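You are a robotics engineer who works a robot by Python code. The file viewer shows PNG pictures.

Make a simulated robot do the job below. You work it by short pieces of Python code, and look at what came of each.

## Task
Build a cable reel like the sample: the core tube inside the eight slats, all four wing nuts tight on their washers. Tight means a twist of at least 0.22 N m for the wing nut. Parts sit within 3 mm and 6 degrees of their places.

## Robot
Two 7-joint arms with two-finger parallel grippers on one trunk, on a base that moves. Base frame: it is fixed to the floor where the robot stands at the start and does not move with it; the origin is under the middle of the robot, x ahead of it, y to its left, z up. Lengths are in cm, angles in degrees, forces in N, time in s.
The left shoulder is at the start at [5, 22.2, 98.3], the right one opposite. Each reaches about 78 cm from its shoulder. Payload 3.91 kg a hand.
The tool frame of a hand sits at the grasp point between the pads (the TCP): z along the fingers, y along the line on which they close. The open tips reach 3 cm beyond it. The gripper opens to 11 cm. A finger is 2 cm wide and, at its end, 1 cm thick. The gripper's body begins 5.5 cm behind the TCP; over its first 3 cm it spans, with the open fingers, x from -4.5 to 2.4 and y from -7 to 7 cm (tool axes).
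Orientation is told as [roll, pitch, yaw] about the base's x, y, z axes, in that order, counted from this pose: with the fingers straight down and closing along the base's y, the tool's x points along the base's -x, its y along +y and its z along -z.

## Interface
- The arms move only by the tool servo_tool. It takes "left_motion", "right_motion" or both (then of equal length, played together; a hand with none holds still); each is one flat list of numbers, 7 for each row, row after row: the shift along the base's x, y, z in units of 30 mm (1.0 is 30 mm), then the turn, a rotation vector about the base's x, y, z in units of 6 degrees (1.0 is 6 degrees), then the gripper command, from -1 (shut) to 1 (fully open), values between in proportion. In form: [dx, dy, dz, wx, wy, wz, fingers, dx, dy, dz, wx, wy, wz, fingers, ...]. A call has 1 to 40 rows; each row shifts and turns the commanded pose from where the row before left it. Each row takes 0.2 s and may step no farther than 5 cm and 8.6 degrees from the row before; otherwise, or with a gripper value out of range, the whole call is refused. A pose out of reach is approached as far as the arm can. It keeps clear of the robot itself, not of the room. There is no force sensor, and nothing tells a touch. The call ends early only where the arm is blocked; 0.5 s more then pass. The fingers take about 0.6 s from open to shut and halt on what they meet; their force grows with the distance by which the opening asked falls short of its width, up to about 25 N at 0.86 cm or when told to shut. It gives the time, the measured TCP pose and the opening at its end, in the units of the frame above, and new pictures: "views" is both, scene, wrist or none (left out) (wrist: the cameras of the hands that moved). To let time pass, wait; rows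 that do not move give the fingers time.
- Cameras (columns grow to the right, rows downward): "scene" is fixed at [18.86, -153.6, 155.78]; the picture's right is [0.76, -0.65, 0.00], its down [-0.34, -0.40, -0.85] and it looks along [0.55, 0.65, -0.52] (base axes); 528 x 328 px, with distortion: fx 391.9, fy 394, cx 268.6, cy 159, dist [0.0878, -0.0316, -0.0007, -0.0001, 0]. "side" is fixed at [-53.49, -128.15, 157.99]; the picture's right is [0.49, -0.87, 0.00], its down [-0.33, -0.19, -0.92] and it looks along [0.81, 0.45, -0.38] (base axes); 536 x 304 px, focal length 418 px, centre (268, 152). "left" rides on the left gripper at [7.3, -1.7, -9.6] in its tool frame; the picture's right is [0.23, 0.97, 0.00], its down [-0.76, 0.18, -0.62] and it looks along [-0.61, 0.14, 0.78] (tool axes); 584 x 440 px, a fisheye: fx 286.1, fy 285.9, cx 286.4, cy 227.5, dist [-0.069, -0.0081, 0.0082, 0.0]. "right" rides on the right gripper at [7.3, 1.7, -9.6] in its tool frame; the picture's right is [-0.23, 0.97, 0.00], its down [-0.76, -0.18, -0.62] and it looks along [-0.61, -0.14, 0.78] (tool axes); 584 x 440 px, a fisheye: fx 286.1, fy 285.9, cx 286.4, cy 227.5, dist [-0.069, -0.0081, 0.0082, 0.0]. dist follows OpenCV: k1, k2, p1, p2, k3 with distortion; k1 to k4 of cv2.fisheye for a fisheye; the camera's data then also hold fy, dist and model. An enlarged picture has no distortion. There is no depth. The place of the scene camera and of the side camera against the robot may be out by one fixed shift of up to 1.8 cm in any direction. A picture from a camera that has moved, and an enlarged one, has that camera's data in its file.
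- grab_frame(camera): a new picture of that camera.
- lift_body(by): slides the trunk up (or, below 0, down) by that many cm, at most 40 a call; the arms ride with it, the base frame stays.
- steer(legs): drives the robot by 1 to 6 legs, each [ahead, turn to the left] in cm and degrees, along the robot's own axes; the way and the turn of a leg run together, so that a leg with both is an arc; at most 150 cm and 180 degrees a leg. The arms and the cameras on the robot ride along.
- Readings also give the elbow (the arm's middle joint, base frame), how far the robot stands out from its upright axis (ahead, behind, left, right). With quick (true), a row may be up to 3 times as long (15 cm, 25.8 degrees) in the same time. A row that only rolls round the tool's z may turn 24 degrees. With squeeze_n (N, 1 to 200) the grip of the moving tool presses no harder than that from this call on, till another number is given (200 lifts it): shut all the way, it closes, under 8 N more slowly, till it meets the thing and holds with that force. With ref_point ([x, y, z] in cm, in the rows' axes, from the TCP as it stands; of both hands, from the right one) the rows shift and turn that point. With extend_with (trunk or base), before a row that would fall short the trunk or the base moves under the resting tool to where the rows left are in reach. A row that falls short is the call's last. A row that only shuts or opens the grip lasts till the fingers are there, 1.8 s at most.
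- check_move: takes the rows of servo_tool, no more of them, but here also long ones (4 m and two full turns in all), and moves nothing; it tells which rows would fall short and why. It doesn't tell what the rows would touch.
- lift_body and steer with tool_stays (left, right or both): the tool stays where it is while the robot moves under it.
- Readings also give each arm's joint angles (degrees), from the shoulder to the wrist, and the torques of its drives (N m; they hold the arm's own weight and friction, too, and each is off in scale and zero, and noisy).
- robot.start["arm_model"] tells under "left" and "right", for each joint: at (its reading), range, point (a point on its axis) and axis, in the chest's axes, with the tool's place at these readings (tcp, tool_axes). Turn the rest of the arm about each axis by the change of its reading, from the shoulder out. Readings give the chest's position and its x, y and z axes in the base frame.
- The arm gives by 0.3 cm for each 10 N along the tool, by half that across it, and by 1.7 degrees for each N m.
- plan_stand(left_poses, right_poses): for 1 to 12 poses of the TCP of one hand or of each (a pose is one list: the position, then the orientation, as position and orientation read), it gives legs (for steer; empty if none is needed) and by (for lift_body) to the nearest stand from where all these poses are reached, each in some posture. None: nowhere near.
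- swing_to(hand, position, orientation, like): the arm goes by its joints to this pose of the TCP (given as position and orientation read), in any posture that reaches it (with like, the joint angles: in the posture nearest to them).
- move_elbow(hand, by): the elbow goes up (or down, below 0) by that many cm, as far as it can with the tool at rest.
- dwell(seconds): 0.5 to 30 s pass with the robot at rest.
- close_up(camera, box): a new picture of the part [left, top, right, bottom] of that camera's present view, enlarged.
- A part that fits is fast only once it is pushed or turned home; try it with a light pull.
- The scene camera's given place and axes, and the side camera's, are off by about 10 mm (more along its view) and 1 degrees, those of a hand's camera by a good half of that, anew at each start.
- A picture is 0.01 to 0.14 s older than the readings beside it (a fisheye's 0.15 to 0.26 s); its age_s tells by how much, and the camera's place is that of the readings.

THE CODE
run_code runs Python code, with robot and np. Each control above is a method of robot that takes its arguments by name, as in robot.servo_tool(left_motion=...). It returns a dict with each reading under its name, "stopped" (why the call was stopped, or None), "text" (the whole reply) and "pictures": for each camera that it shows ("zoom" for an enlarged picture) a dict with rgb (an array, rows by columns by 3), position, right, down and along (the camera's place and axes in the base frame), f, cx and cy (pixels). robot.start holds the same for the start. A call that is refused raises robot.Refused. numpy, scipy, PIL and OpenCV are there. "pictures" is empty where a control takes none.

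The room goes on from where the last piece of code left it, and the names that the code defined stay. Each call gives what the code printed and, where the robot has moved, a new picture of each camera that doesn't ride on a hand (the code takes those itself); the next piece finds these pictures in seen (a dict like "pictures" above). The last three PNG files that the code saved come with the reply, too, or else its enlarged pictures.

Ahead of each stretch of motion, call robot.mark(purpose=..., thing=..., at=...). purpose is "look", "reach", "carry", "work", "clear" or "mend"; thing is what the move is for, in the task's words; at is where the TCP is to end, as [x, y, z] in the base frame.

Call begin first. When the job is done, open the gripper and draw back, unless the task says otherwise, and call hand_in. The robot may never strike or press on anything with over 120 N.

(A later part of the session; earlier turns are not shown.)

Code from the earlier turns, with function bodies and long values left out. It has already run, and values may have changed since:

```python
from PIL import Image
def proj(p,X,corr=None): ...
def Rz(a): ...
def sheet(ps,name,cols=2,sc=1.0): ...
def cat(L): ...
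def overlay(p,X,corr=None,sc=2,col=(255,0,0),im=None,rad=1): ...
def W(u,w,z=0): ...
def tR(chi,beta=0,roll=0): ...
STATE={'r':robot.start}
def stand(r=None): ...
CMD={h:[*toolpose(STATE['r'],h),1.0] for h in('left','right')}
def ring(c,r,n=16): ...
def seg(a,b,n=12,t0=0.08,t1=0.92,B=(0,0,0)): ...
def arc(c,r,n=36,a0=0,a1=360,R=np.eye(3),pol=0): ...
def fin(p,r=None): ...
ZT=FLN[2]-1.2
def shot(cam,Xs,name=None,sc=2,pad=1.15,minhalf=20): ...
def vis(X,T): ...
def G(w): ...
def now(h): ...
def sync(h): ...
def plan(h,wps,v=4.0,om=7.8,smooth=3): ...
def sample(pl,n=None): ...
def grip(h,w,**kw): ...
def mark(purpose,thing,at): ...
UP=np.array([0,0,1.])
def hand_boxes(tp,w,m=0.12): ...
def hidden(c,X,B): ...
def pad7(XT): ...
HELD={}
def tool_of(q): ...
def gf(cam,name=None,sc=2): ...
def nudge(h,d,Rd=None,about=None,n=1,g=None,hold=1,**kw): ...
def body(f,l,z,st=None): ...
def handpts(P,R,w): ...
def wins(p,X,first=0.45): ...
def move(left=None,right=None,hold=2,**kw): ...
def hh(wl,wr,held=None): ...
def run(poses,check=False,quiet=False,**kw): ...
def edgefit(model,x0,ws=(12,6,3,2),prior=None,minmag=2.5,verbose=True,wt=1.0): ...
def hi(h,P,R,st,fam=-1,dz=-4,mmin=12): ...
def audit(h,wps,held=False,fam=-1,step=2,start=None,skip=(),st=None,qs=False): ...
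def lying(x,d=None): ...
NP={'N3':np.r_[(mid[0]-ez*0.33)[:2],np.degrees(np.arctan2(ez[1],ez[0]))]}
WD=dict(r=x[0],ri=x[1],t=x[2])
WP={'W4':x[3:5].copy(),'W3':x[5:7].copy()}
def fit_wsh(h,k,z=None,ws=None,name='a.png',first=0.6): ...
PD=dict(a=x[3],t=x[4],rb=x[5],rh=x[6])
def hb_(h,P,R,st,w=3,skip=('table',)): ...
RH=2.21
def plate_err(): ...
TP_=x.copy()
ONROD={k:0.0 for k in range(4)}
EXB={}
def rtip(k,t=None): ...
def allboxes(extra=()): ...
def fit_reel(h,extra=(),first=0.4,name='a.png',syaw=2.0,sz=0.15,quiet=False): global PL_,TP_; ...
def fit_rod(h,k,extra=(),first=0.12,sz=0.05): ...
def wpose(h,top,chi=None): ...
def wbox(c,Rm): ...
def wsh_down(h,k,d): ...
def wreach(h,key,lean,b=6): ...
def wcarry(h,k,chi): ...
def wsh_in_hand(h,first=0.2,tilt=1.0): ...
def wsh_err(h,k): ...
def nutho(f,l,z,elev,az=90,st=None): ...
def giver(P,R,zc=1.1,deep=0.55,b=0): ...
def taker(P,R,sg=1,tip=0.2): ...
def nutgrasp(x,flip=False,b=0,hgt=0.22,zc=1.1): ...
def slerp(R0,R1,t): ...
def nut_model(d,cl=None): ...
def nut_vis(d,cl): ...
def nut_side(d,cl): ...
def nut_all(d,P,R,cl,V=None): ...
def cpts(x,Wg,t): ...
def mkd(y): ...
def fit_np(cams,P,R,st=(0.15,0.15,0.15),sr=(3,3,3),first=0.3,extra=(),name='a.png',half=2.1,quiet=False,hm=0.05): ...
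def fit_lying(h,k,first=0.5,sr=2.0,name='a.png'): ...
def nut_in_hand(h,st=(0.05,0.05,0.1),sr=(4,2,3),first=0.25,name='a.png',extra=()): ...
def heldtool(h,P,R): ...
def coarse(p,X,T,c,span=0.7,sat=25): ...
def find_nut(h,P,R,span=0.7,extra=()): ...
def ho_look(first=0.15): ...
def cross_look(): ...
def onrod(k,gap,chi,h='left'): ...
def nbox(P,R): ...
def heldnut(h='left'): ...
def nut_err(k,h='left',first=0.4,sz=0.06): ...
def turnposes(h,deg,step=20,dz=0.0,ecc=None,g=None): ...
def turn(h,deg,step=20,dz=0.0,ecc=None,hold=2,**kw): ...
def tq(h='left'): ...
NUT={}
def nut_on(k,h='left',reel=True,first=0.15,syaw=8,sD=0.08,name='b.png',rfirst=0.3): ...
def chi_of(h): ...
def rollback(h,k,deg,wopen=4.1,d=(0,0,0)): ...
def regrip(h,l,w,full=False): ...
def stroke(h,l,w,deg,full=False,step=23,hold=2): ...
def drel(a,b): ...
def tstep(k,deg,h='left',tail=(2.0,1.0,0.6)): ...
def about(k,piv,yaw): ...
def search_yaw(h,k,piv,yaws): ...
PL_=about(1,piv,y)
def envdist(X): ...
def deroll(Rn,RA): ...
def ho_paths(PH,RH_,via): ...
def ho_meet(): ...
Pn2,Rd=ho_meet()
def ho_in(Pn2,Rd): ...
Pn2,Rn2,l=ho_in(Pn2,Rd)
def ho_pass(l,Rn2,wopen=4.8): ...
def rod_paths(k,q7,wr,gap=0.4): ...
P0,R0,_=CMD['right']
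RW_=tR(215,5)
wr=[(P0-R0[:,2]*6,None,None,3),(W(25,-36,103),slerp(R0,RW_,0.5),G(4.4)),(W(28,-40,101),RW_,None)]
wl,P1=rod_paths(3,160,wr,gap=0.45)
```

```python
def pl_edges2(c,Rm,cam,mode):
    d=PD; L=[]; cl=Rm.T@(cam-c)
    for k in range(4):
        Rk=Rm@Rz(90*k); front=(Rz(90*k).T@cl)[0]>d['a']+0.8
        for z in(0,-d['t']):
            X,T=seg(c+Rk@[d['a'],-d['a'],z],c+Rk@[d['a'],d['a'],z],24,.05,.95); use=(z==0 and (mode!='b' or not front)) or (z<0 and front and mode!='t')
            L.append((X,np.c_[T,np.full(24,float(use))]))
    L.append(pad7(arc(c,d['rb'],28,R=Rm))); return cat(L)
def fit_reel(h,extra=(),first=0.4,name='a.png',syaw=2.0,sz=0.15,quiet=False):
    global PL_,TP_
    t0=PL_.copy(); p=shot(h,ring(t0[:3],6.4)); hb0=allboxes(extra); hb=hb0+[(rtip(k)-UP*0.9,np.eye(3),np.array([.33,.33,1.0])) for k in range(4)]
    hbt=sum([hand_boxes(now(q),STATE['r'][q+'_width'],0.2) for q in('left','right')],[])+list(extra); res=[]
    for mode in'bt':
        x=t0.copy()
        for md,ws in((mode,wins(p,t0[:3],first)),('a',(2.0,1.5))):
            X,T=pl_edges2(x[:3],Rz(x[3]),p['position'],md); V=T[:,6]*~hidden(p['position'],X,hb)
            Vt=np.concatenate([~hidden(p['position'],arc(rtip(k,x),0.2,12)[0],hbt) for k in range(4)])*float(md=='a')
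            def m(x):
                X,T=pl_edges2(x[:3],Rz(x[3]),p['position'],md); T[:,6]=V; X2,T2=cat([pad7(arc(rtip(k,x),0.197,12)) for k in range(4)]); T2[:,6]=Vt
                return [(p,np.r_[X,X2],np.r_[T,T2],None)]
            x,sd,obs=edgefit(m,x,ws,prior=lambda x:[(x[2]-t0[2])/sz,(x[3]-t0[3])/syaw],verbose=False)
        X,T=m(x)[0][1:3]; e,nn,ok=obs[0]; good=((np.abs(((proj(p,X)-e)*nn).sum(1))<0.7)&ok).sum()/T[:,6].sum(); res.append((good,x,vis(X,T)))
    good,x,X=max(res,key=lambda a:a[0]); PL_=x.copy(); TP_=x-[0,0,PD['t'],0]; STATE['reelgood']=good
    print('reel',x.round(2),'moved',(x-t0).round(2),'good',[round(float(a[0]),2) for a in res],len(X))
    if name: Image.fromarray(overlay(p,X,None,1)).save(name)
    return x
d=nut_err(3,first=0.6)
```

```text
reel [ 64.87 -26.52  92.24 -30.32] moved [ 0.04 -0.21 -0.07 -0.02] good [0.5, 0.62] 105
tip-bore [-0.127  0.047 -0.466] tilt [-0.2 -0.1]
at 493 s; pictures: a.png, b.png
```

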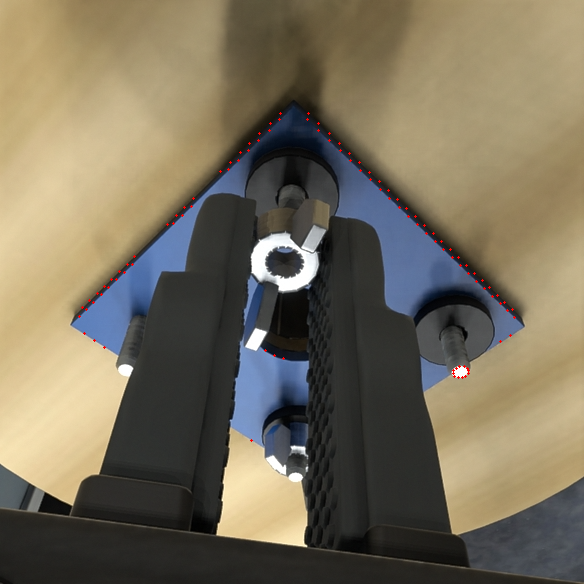

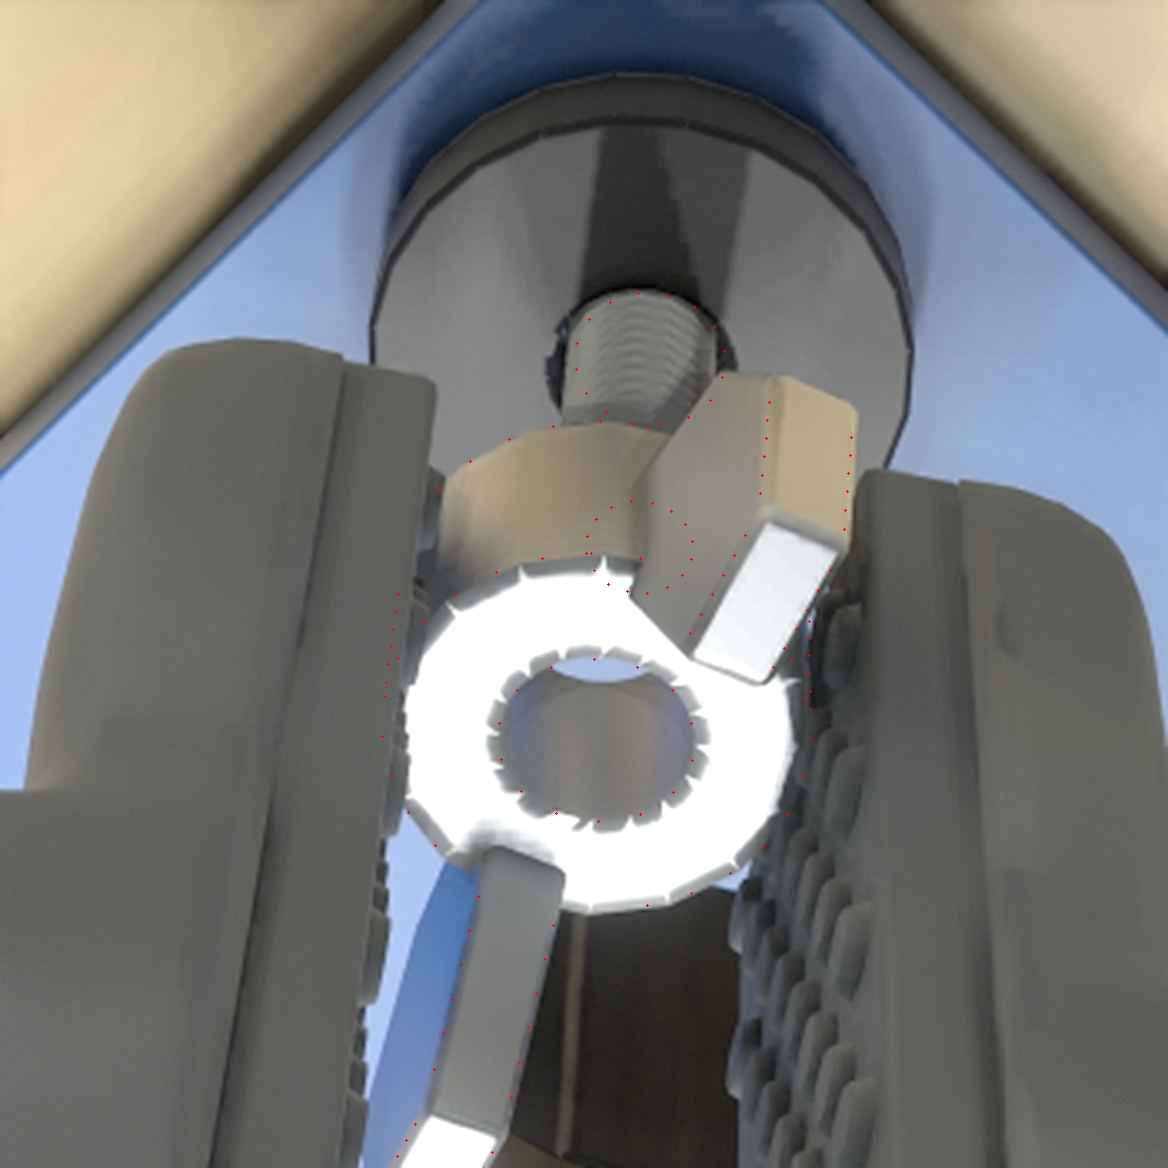

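```python
HELD['left']=(np.array([0.09,0.015,3.23]),HELD['left'][1])
nudge('left',[-0.10,0.045,-0.42],n=1,hold=2); d=nut_err(3,first=0.2); print(tq())
```

```text
left t=493.4 err [ 0.09  0.1  -0.03  0.07 -0.28 -0.08] w 1.34 q [  97  -15 -105   82  100  -74  160]
reel [ 64.94 -26.55  92.2  -30.35] moved [ 0.07 -0.03 -0.11 -0.03] good [0.46, 0.65] 107
tip-bore [ 0.103 -0.041 -0.065] tilt [-0.3 -0.1]
[ 8.05  0.94  7.28 -0.02  0.09  0.05  0.01]
at 493 s; pictures: scene, side, a.png, b.png
```

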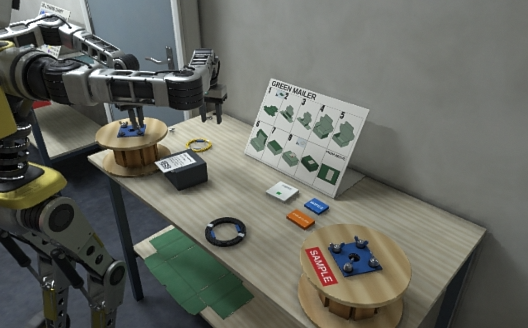

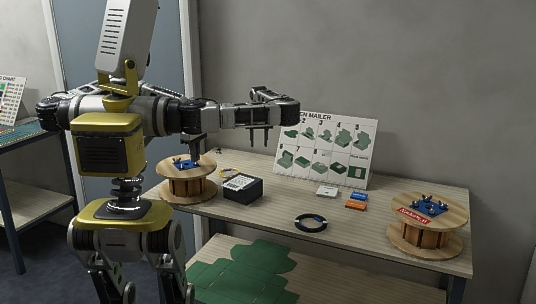

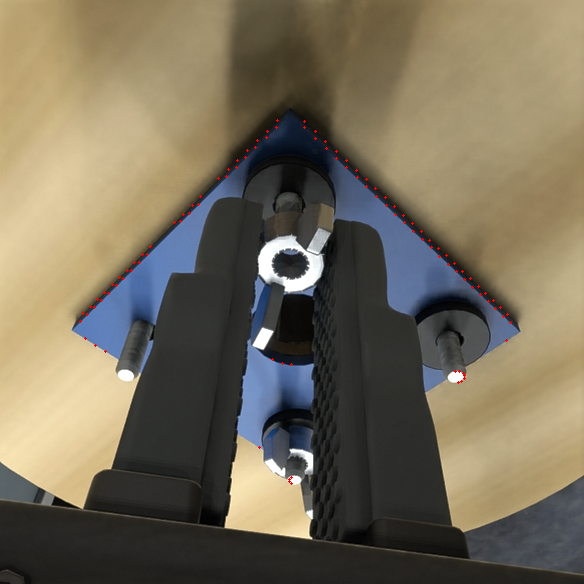

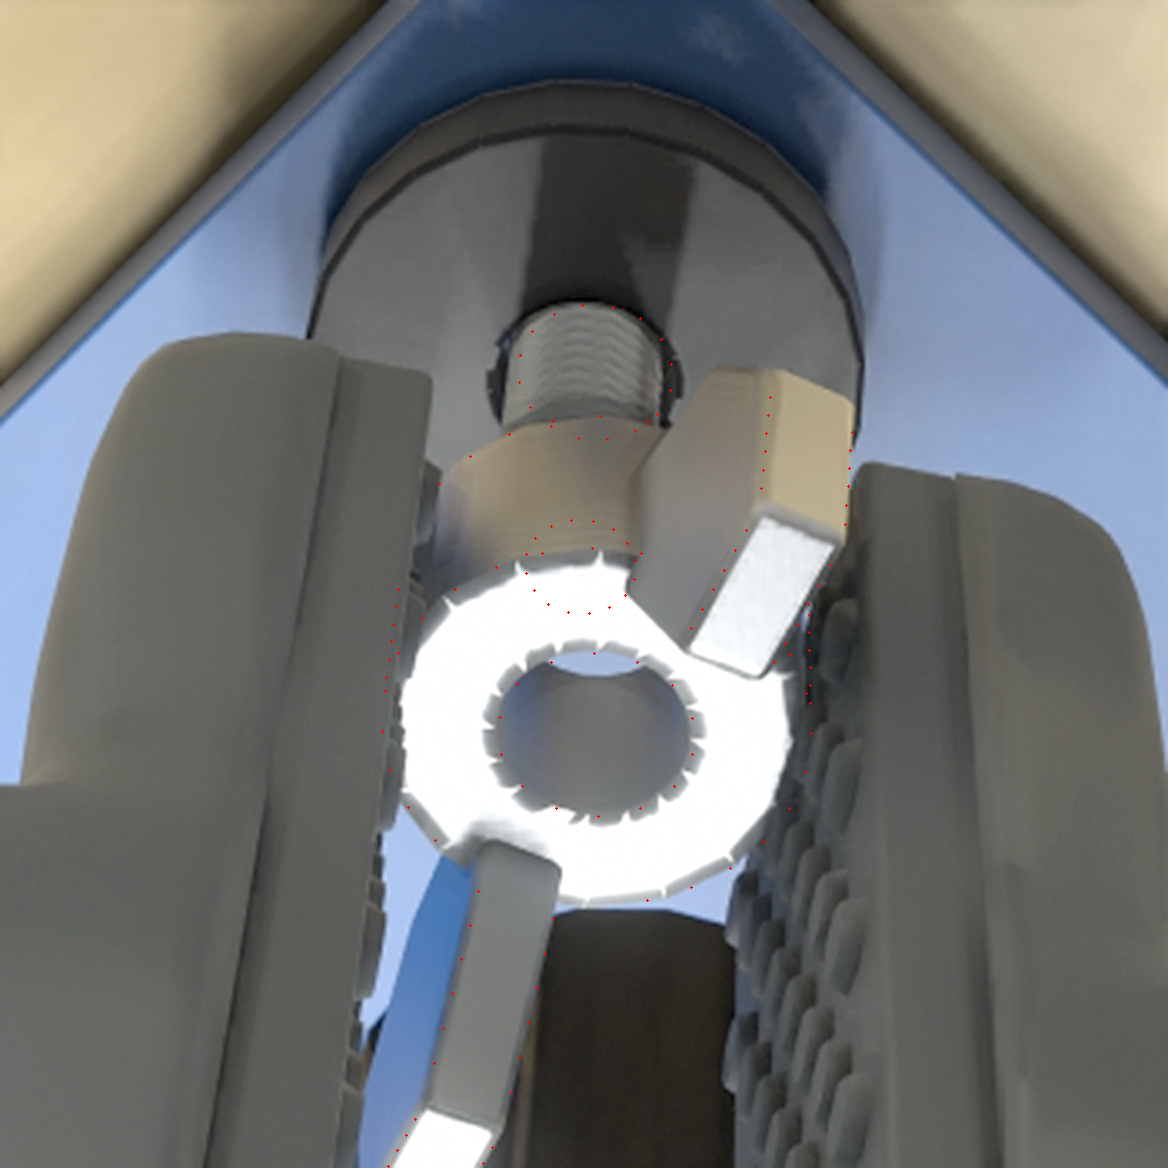

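```python
mark('work','wing nut',CMD['left'][0]-UP*1.2)
P,R,g=CMD['left']; dl=np.array([0.085,-0.025,0]); run({'left':[(P+dl,R,g),(P+dl-UP*0.22,R,g)]+[(P+dl-UP*0.45,R,g)]*3})
d=nut_err(3,first=0.2); print(tq())
```

```text
left t=494.7 err [ 0.    0.04 -0.01  0.04 -0.24 -0.1 ] w 1.33 q [  97  -15 -106   81   99  -74  160]
reel [ 64.81 -26.58  92.19 -30.3 ] moved [-0.13 -0.04 -0.12  0.05] good [0.47, 0.65] 100
tip-bore [-0.03   0.009  0.362] tilt [-0.2 -0. ]
[8.48 0.4  7.17 0.35 0.05 0.07 0.01]
at 495 s; pictures: scene, side, a.png, b.png
```

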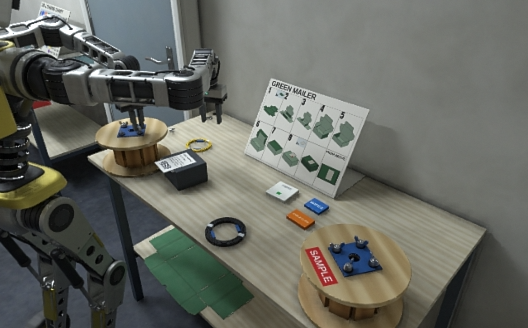

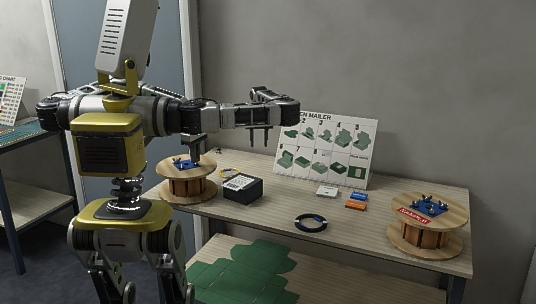

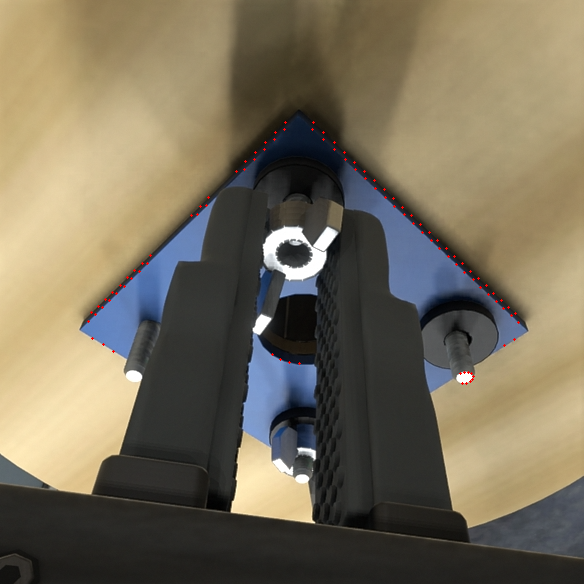

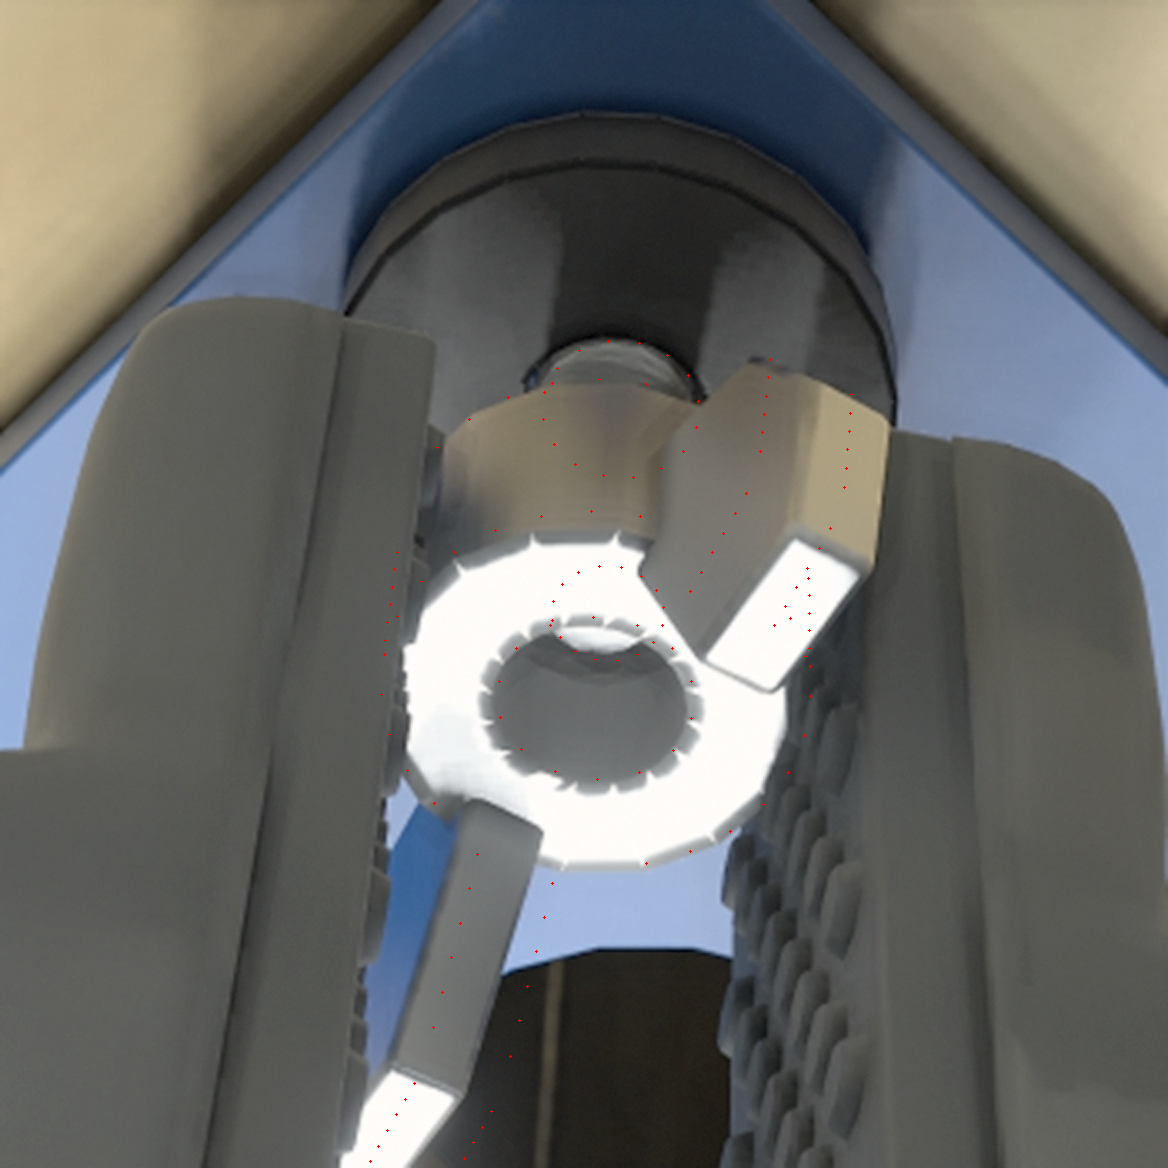

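```python
nudge('left',[-0.01,0,-(1.03-d[2])-0.17],n=3,hold=1); print(tq())
NUT[3]=[1.03,chi_of('left')-20]; l,rel=nut_on(3,first=0.25,syaw=10); assert 0.9<NUT[3][0]<1.15
q7=STATE['r']['left_joint angles'][6]; A=q7+166; a0=NUT[3][1]-PL_[3]; START={3:a0}
turn('left',A,22,dz=-0.02,ecc=l[:2]); print(tq()); NUT[3]=[NUT[3][0]+A/3600,NUT[3][1]-A]
def nut_on2(k,rels=(0,15,30,-15),**kw):
    """as nut_on, but tries several angles"""
    import io,contextlib
    D0,a0=NUT[k]; best=None
    for i,da in enumerate(rels):
        NUT[k]=[D0,a0+da]; f=io.StringIO()
        with contextlib.redirect_stdout(f): l,rel=nut_on(k,reel=(i==0),name=None,**kw)
        s=f.getvalue(); g=float(s.split('good ')[-1].split()[0])
        if i==0: print(s.splitlines()[0])
        if best is None or g>best[0]+0.04: best=(g,list(NUT[k]))
    NUT[k]=best[1]; l,rel=nut_on(k,reel=False,**kw); print('   turned in all %.0f'%(START[k]-(NUT[k][1]-PL_[3]))); return l,rel
l,rel=nut_on2(3,sD=0.03,first=0.25,syaw=8,rfirst=0.5)
```

```text
left t=495.5 err [ 0.02  0.05  0.22 -0.18 -0.31 -0.02] w 1.33 q [  96  -15 -106   81   99  -73  160]
[ 7.39  0.94  4.84 -0.35 -0.08 -0.35 -0.02]
reel [ 64.82 -26.54  92.23 -29.96] moved [ 0.01  0.04 -0.06  0.34] good [0.41, 0.66] 101
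nut 3 depth 1.058 az -107.3 (turned 0.9) rel to hand -19.1 in tool [ 0.1 -0.   3.2] good 0.69 tip 24 off plate fit [ 0.03 -0.08  0.09]
 left t=499.0 err [ 0.03  0.11  0.2  -0.12 -0.2  -0.01] w 1.33 q [  90  -14 -101   81   92  -79 -165]
[ 7.73  0.54  6.51  1.37  0.24 -0.34 -0.01]
reel [ 64.85 -26.48  92.29 -30.83] moved [ 0.03  0.06  0.   -0.87] good [0.47, 0.72] 94
nut 3 depth 1.150 az -433.8 (turned 0.0) rel to hand -19.6 in tool [ 0.11 -0.01  3.19] good 0.67 tip 24 off plate fit [ 0.06 -0.06  0.09]
   turned in all 326
at 499 s; pictures: scene, side, b.png
```

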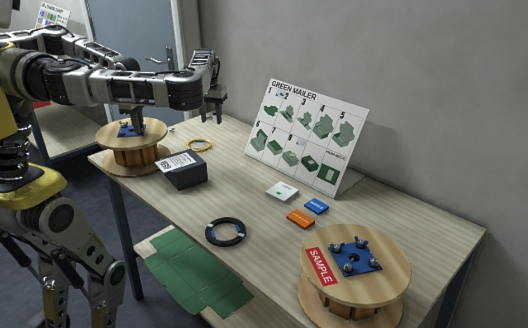

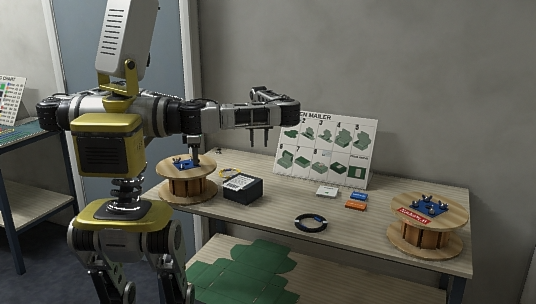

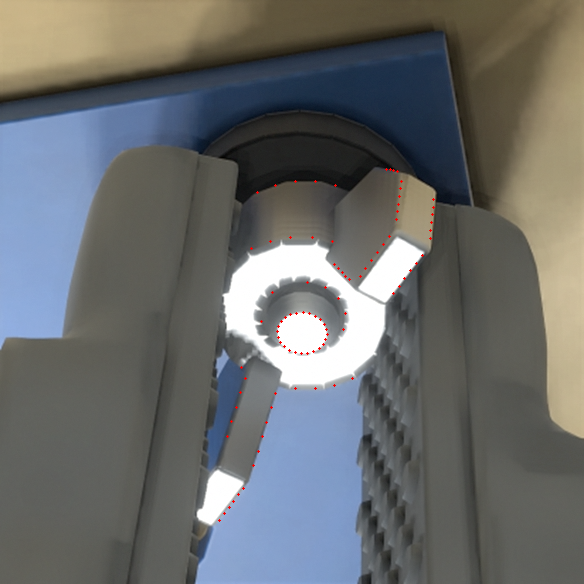

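```python
def run_stroke(k,d=(0,0,0),top=168,deg=None,full=False):
    q7=STATE['r']['left_joint angles'][6]; rollback('left',k,top-q7,d=d); l,rel=nut_on2(k,rels=(0,),sD=0.03,first=0.25,syaw=6,rfirst=0.5,)
    assert -30<rel<54 and np.hypot(*l[:2])<0.35 and 3.0<l[2]<3.6,(rel,l)
    A=deg or STATE['r']['left_joint angles'][6]+168; CMDz=np.clip(3.22-l[2],-0.15,0.15)
    P,R,g=CMD['left']; P1=P+R@np.r_[l[0],l[1],0]*0.7+UP*CMDz*0.7; g1=-1 if full else G(0.8)
    ps=[(P1,R,G(3.0)),(P1,R,G(2.0)),(P1,R,g1)]; old=CMD['left']; CMD['left']=list(ps[-1]); t=turnposes('left',A,23.5,dz=-0.1*A/360); CMD['left']=old
    run({'left':ps+t+[t[-1]]*2}); print(tq()); NUT[k]=[NUT[k][0]+A/3600,NUT[k][1]-A-max(0,rel-27)]
    return nut_on2(k,rels=(0,12,24,-12),sD=0.03,first=0.25,syaw=8,rfirst=0.5)
dxy=now('left')[1]@np.r_[l[:2],0]
l,rel=run_stroke(3,d=dxy*0.8+UP*0.12); assert tq()[6]>-0.15
l,rel=run_stroke(3)
```

```text
left t=503.3 err [-0.12  0.15 -0.    0.17  0.08  0.19] w 4.12 q [  96  -15 -106   81   99  -73  168]
reel [ 64.73 -26.54  92.22 -29.97] moved [-0.12 -0.06 -0.07  0.86] good [0.47, 0.76] 82
nut 3 depth 1.147 az -435.2 (turned -0.0) rel to hand 5.5 in tool [ 0.17 -0.09  3.18] good 0.76 tip 22 off plate fit [ 0.05 -0.09  0.08]
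   turned in all 328
 left t=507.8 err [-0.09  0.05  0.03  0.13 -0.12 -0.35] w 1.34 q [  90  -14 -101   81   91  -80 -168]
[ 7.44 -0.27  6.46  1.81  0.27 -0.17 -0.05]
reel [ 64.78 -26.59  92.22 -30.82] moved [ 0.05 -0.05 -0.07 -0.84] good [0.41, 0.73] 91
nut 3 depth 1.233 az -754.1 (turned -0.1) rel to hand 22.7 in tool [-0.06  0.01  3.29] good 0.61 tip 19 off plate fit [ 0.03 -0.03  0.03]
   turned in all 646
 left t=511.8 err [-0.12  0.2   0.03  0.19  0.18  0.23] w 4.13 q [  96  -16 -106   81   99  -74  168]
reel [ 64.63 -26.51  92.31 -29.06] moved [-0.15  0.08  0.02  1.76] good [0.5, 0.79] 81
nut 3 depth 1.245 az -752.7 (turned 0.0) rel to hand 47.5 in tool [0.04 0.02 3.17] good 0.66 tip 19 off plate fit [ 0.05 -0.09  0.06]
   turned in all 646
 left t=516.6 err [-0.07  0.15 -0.08  0.39  0.08  0.04] w 1.33 q [  90  -14 -101   81   92  -80 -167]
[ 7.97 -1.72  8.45  2.06  0.34  0.29  0.09]
reel [ 64.82 -26.58  92.26 -30.84] moved [ 0.19 -0.07 -0.03 -1.77] good [0.4, 0.7] 92
nut 3 depth 1.329 az -1110.1 (turned 0.6) rel to hand 26.0 in tool [ 0.02 -0.    3.18] good 0.61 tip 18 off plate fit [ 0.05 -0.03  0.02]
   turned in all 1002
at 517 s; pictures: scene, side, b.png
```

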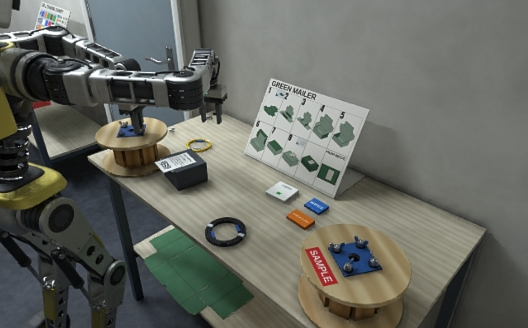

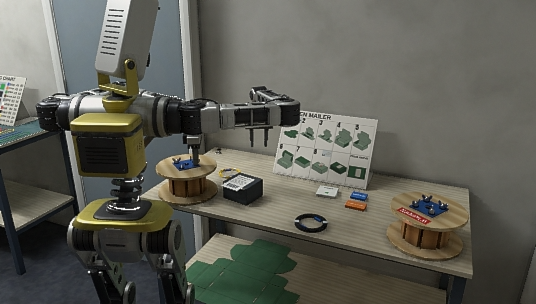

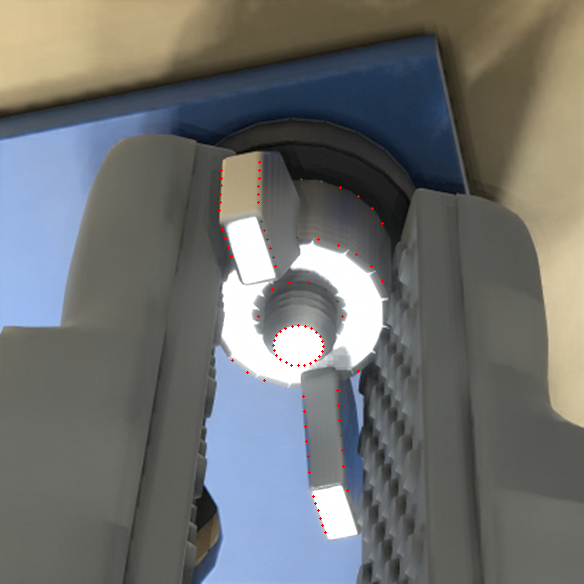

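```python
l,rel=run_stroke(3)
```

```text
left t=520.7 err [-0.    0.18 -0.09  0.09 -0.    0.35] w 4.13 q [  95  -15 -106   80   98  -74  167]
reel [ 64.7  -26.58  92.3  -29.7 ] moved [-0.12 -0.    0.01  1.13] good [0.48, 0.77] 81
nut 3 depth 1.342 az -1109.5 (turned 0.0) rel to hand 51.1 in tool [0.06 0.12 3.08] good 0.71 tip 19 off plate fit [ 0.05 -0.1   0.09]
   turned in all 1002
 left t=524.9 err [-0.21  0.14 -0.16  0.23  0.39  0.16] w 1.35 q [  89  -14 -101   80   92  -80 -168]
[ 9.   -0.81  8.46  0.58 -0.02  0.35 -0.01]
reel [ 64.67 -26.68  92.23 -31.51] moved [-0.03 -0.09 -0.06 -1.81] good [0.47, 0.74] 87
nut 3 depth 1.427 az -1471.8 (turned -0.0) rel to hand 24.5 in tool [ 0.06 -0.    3.24] good 0.68 tip 22 off plate fit [ 0.04 -0.02  0.02]
   turned in all 1363
at 525 s; pictures: scene, side, b.png
```

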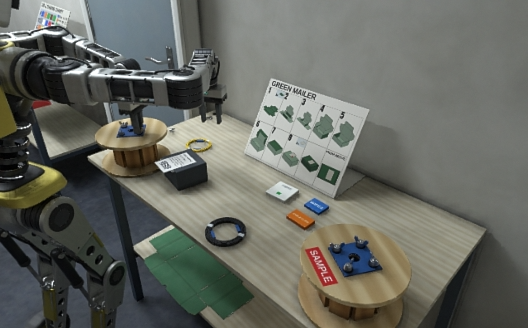

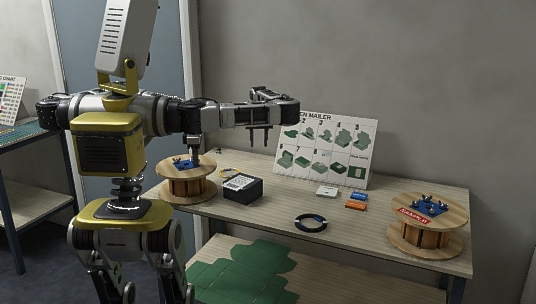

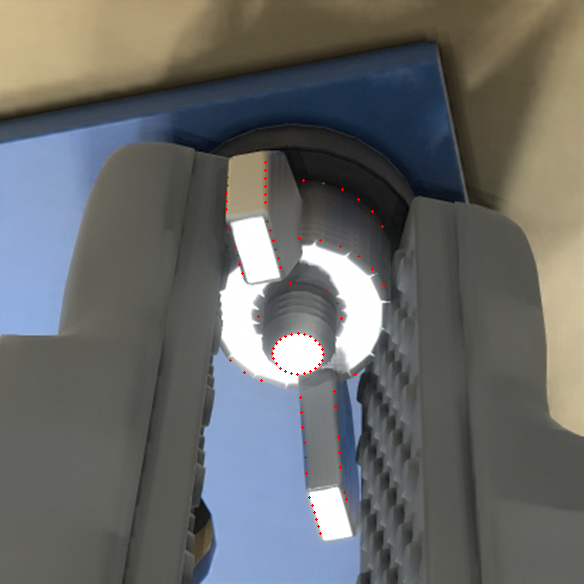

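```python
ONROD[3]=1.42; st=stand(); print(st,NP['N1'])
def nutgrasp(x,flip=False,b=0,hgt=0.22,zc=1.1,roll=0):
    P,R=lying(np.r_[x[:3]]); chi=x[2]+(0 if flip else 180); Rt=tR(chi,b,roll); c=P+R[:,2]*zc
    return np.r_[c[:2],ZT+0.74]+Rt[:,2]*((0.74-hgt)/np.cos(np.radians(b)))-Rt@[0,0,3],Rt
for b,roll in((0,0),(0,3),(0,-3),(5,0),(5,3),(5,-3),(-5,3),(-5,-3)):
    P,R=nutgrasp(NP['N1'],b=b,roll=roll); print(b,roll,hb_('right',P,R,st,4.5),np.linalg.norm(P-19*R[:,2]-body(5,-22.22,st[2])).round(1))
p=shot('right',ring(np.r_[NP['N1'][:2],ZT+0.7],4),'a.png')
```

```text
[ 29.42  -31.54  120.98   26.065] [ 85.328 -13.132 -36.986   0.     -0.068   1.362]
0 0 10 (5.7, 'top') [ 62 -12 -10  17   3 -80  77] 58.5
0 3 no 59.6
0 -3 24 (5.1, 'top') [ 68   2 -82  31  72 -72  92] 57.5
5 0 17 (5.3, 'top') [ 64  -5 -57  23  43 -79  89] 58.2
5 3 no 59.2
5 -3 25 (4.7, 'top') [ 70   2 -89  34  72 -71  98] 57.1
-5 3 no 60.0
-5 -3 19 (5.6, 'top') [ 65   1 -66  26  64 -75  85] 58.0
at 525 s; pictures: a.png
```

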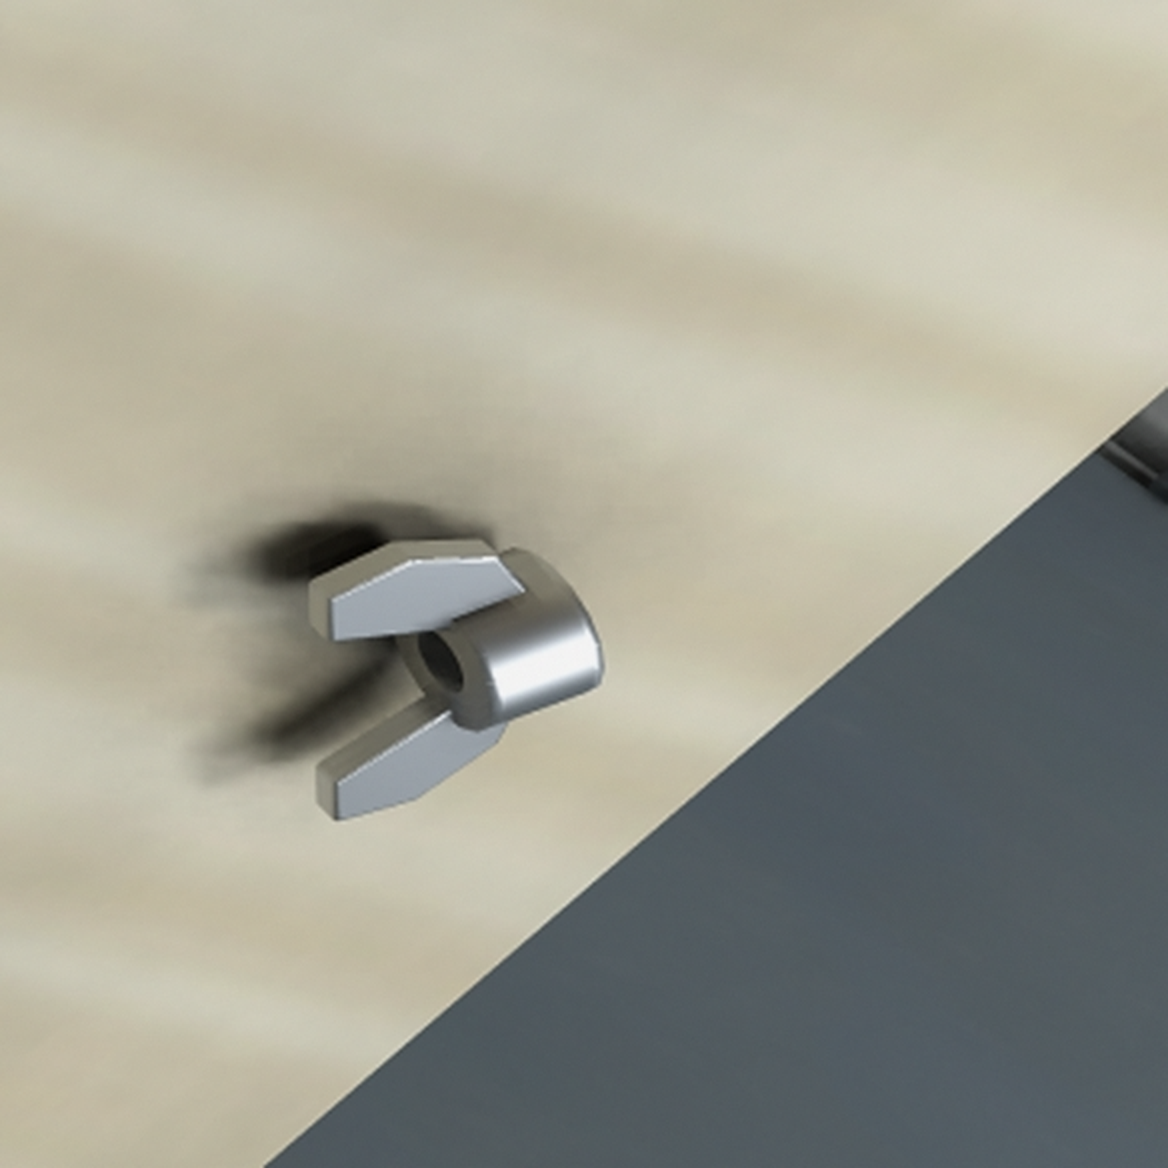

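```python
def rolled(h,wps,deg,start=2,rate=22):
    """the path wps (with the hand's present tilt) with a roll of deg (ccw from above) laid over it"""
    ps=sample(plan(h,[(w[0],None)+tuple(w[2:]) for w in wps])); n=max(len(ps),start+int(np.ceil(abs(deg)/rate))); ps=ps+[ps[-1]]*(n-len(ps))
    return [(P,R@Rz(-deg*np.clip((i+1-start)/(n-start),0,1)),g) for i,(P,R,g) in enumerate(ps)]
def both(pl,pr,hold=2,**kw):
    n=max(len(pl),len(pr))+hold; return run({'left':pl+[pl[-1]]*(n-len(pl)),'right':pr+[pr[-1]]*(n-len(pr))},**kw)
def armgap(pl,pr,st=None):
    st=stand() if st is None else st; out=[]
    for i in range(0,max(len(pl),len(pr)),2):
        S=[]
        for h,ps in(('left',pl),('right',pr)):
            P,R,g=ps[min(i,len(ps)-1)]; X,r=handpts(P,R,max(1,(g+1)*5.5)); o=hi(h,P,R,st)
            if o is not None: wr_=P-19*R[:,2]; t=np.linspace(0,1,6)[:,None]; X=np.r_[X,wr_+(o[2]-wr_)*t]; r=np.r_[r,np.linspace(5.5,7,6)]
            S.append((X,r))
        out.append(round(float((np.linalg.norm(S[0][0][:,None]-S[1][0][None],axis=2)-S[0][1][:,None]-S[1][1][None]).min()),1))
    print('arm-arm',out)
Pn,Rn=fit_lying('right','N1',first=0.6,sr=3)
PN,RN=nutgrasp(NP['N1'],b=3,roll=-4); P0,R0,_=CMD['right']; L0=CMD['left'][0]
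wr=[(P0+1e-3,None,None,0.0004),(W(31,-22,100),slerp(R0,RN,0.65),None),(PN+UP*9,RN,None),(PN+UP*3,RN,None,3.0)]
oldg=CMD['left'][2]; CMD['left'][2]=G(2.9)
pl=rolled('left',[(L0+UP*4,None,G(2.9),2.0),(W(8,-6,104),None,None,3.0),(W(4,4,105),None,None,3.0)],250,start=3); CMD['left'][2]=oldg
pr=sample(plan('right',wr)); audit('right',wr,qs=True); armgap(pl,pr); print(len(pl),len(pr),hi('left',*pl[-1][:2],stand())[:2]); ok=both(pl,pr,check=True)
```

```text
nut moved (own axes) [-0.26 -0.02  0.02] [-1.5 -0.2  0.4] good [0.91] [130]
N1 [ 85.19 -13.35 -37.17   0.     0.3    0.  ] z 0.72
right 24/10.4[ 83 -91  17] 24/10.4[ 83 -91  17] 24/10.4[ 82 -91  19] 22/10.4[ 80 -93  36] 23/10.4[ 79 -92  58] 24/9.7[ 78 -91  78] 29/7.4[ 79 -85  93] 35/7.8[ 80 -80 103] 31/5.5[ 94 -68 104] 26/3.1ta[105 -61 102] 26/3.1ta[105 -61 102]
arm-arm [8.0, 8.8, 13.6, 17.4, 17.1, 18.6, 19.3, 15.4, 14.5, 14.0]
15 19 (np.float64(12.481745840812778), array([  81.545,   35.187,  -74.633,  122.722,   89.791, -102.518,   74.14 ]))
21 rows: every row is in reach
at 525 s; pictures: scene, side, a.png
```

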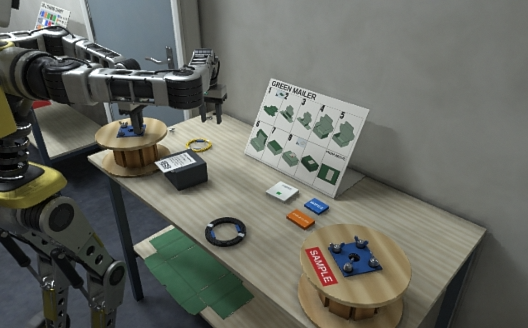

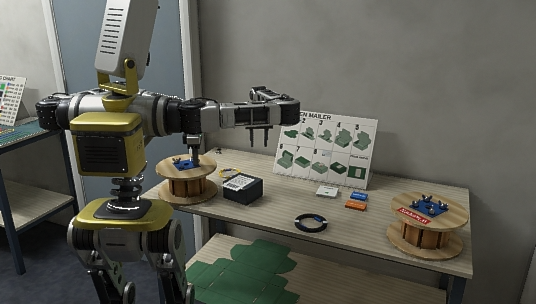

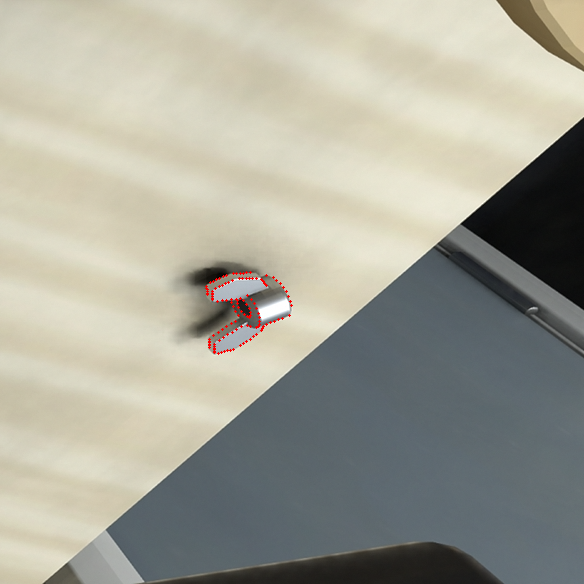

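```python
mark('clear','wing nut',pl[-1][0]); grip('left',2.9,quiet=True)
mark('reach','wing nut',PN)
try:
    both(pl,pr)
    Pn,Rn=fit_lying('right','N1',first=0.5,sr=3)
except robot.Refused as e: print('refused',e)
```

```text
refused row 4 steps farther than a row can; nothing moved
at 526 s; pictures: scene, side
```

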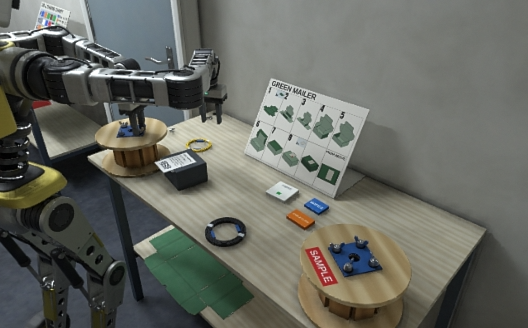

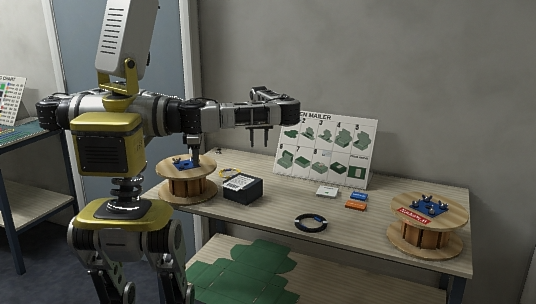

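```python
def rolled(h,wps,deg,start=2,n=None):
    ps=sample(plan(h,[(w[0],None)+tuple(w[2:]) for w in wps])); out=[]; a=0; s=np.sign(deg)
    for i,(P,R,g) in enumerate(ps):
        if i>=start: a=min(abs(deg),a+8.3)
        out.append((P,R@Rz(-s*a),g))
    m=int(np.ceil((abs(deg)-a)/23)); m=max(m,0 if n is None or a>=abs(deg) else n-len(ps)); P,R,g=ps[-1]
    return out+[(P,R@Rz(-s*(a+(abs(deg)-a)*(j+1)/m)),g) for j in range(m)]
pl=rolled('left',[(L0+UP*4,None,G(2.9),2.0),(W(8,-6,104),None,None,3.0),(W(4,4,105),None,None,3.0)],250,start=3,n=len(pr)); print(len(pl),len(pr)); armgap(pl,pr)
both(pl,pr); Pn,Rn=fit_lying('right','N1',first=0.5,sr=3)
```

```text
21 19
arm-arm [8.0, 8.8, 12.5, 14.8, 17.2, 18.4, 17.1, 15.3, 14.8, 16.5, 14.0]
 left t=530.2 err [-0.12  0.09 -0.09  0.11  0.07  0.43] w 2.95 q [ 113   35 -108  123  104  -77   72]
 right t=530.2 err [-0.06 -0.27 -0.12 -0.02  0.04 -0.12] w 4.43 q [ 75   9 -96  46  81 -71 104]
nut moved (own axes) [ 0.17  0.05 -0.03] [-0.1 -0.1 -0.9] good [0.52] [123]
N1 [ 85.26 -13.19 -37.32   0.    -0.58   0.  ] z 0.79
at 530 s; pictures: scene, side, a.png
```

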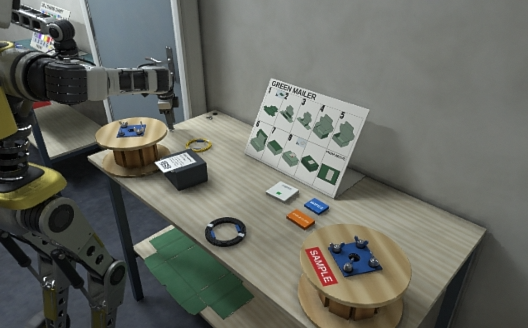

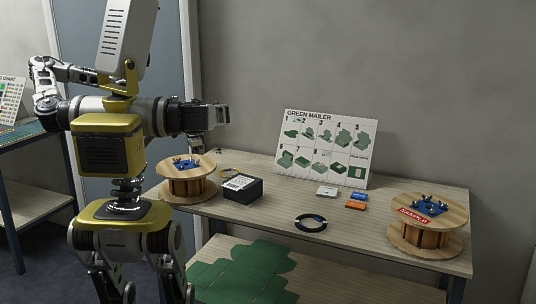

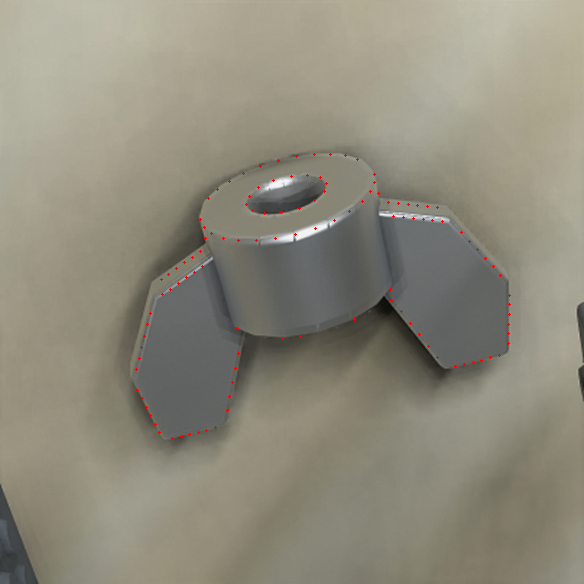

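```python
try:
    x2=NP['N2'].copy(); w1=WP['W1'].copy(); fit_lying('right','N2',first=0.7,sr=3,name='b.png'); fit_wsh('right','W1',first=0.7,name='c.png')
except Exception as e: print('corner',e)
def nut_pick(key,Pn,Rn,b=0,roll=0,zt=2.5,flip=False,zc=1.1):
    Rt=tR(NP[key][2]+(0 if flip else 180),b,roll); Pt=Pn+Rn[:,2]*zc-Rt@[0,0,zt]; sync('right'); move(right=[(Pt,Rt,None,1.5)],smooth=2)
    Pn,Rn=fit_lying('right',key,first=0.3,sr=5); P,R=tool_of(fin(gf('right'))); l=R.T@(Pn+Rn[:,2]*zc-P); print('in tool',l.round(2))
    assert abs(l[1])<0.45 and abs(NP[key][4])<6
    Pc,Rc,_=CMD['right']; d=np.array([0,l[1],np.clip(l[2]-zt,0,0.3)])*0.8; Pc=Pc+Rc@d
    run({'right':[(Pc,Rc,G(3.9)),(Pc,Rc,G(3.5)),(Pc,Rc,G(2.8)),(Pc,Rc,G(2.8))]}); assert 3.1<STATE['r']['right_width']<3.5
    P,R=tool_of(fin(gf('right'))); l=R.T@(Pn-P); l[1]=0; HELD['right']=(l,R.T@Rn)
    nut_in_hand('right',st=(0.08,0.04,0.15),sr=(2,2,5)); print(HELD['right'][0].round(2),HELD['right'][1].round(3).tolist())
nut_pick('N1',Pn,Rn,b=3,roll=-4,zt=2.55)
```

```text
nut moved (own axes) [ 0.13 -0.    0.11] [-0.   0.6 -0.4] good [0.83] [12]
N2 [ 105.92  -13.13 -163.11    0.     -0.69    0.  ] z 0.73
edges ['0/0/0 m0.00']
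W1 [109.542 -10.069  80.323] moved [0. 0. 0.]
 right t=531.3 err [-0.17  0.05  0.25 -0.07  0.04  0.02] w 4.43 q [ 72   5 -96  39  80 -69 101]
nut moved (own axes) [-0.02  0.13  0.  ] [ 0.3 -0.3  1.1] good [0.51] [118]
N1 [ 85.26 -13.21 -37.6    0.     0.53   0.  ] z 0.88
in tool [-0.16  0.03  2.73]
 right t=532.5 err [ 0.01  0.09  0.13 -0.02  0.14  0.08] w 3.27 q [ 72   4 -95  37  80 -68  99]
nut moved (own axes) [ 0.03  0.04 -0.03] [ -1.1   0.7 -11. ] good [0.52] [109]
[1.06 0.04 2.35] [[0.015, -0.035, -0.999], [0.969, 0.247, 0.006], [0.247, -0.968, 0.037]]
at 533 s; pictures: scene, side, b.png, c.png, a.png
```

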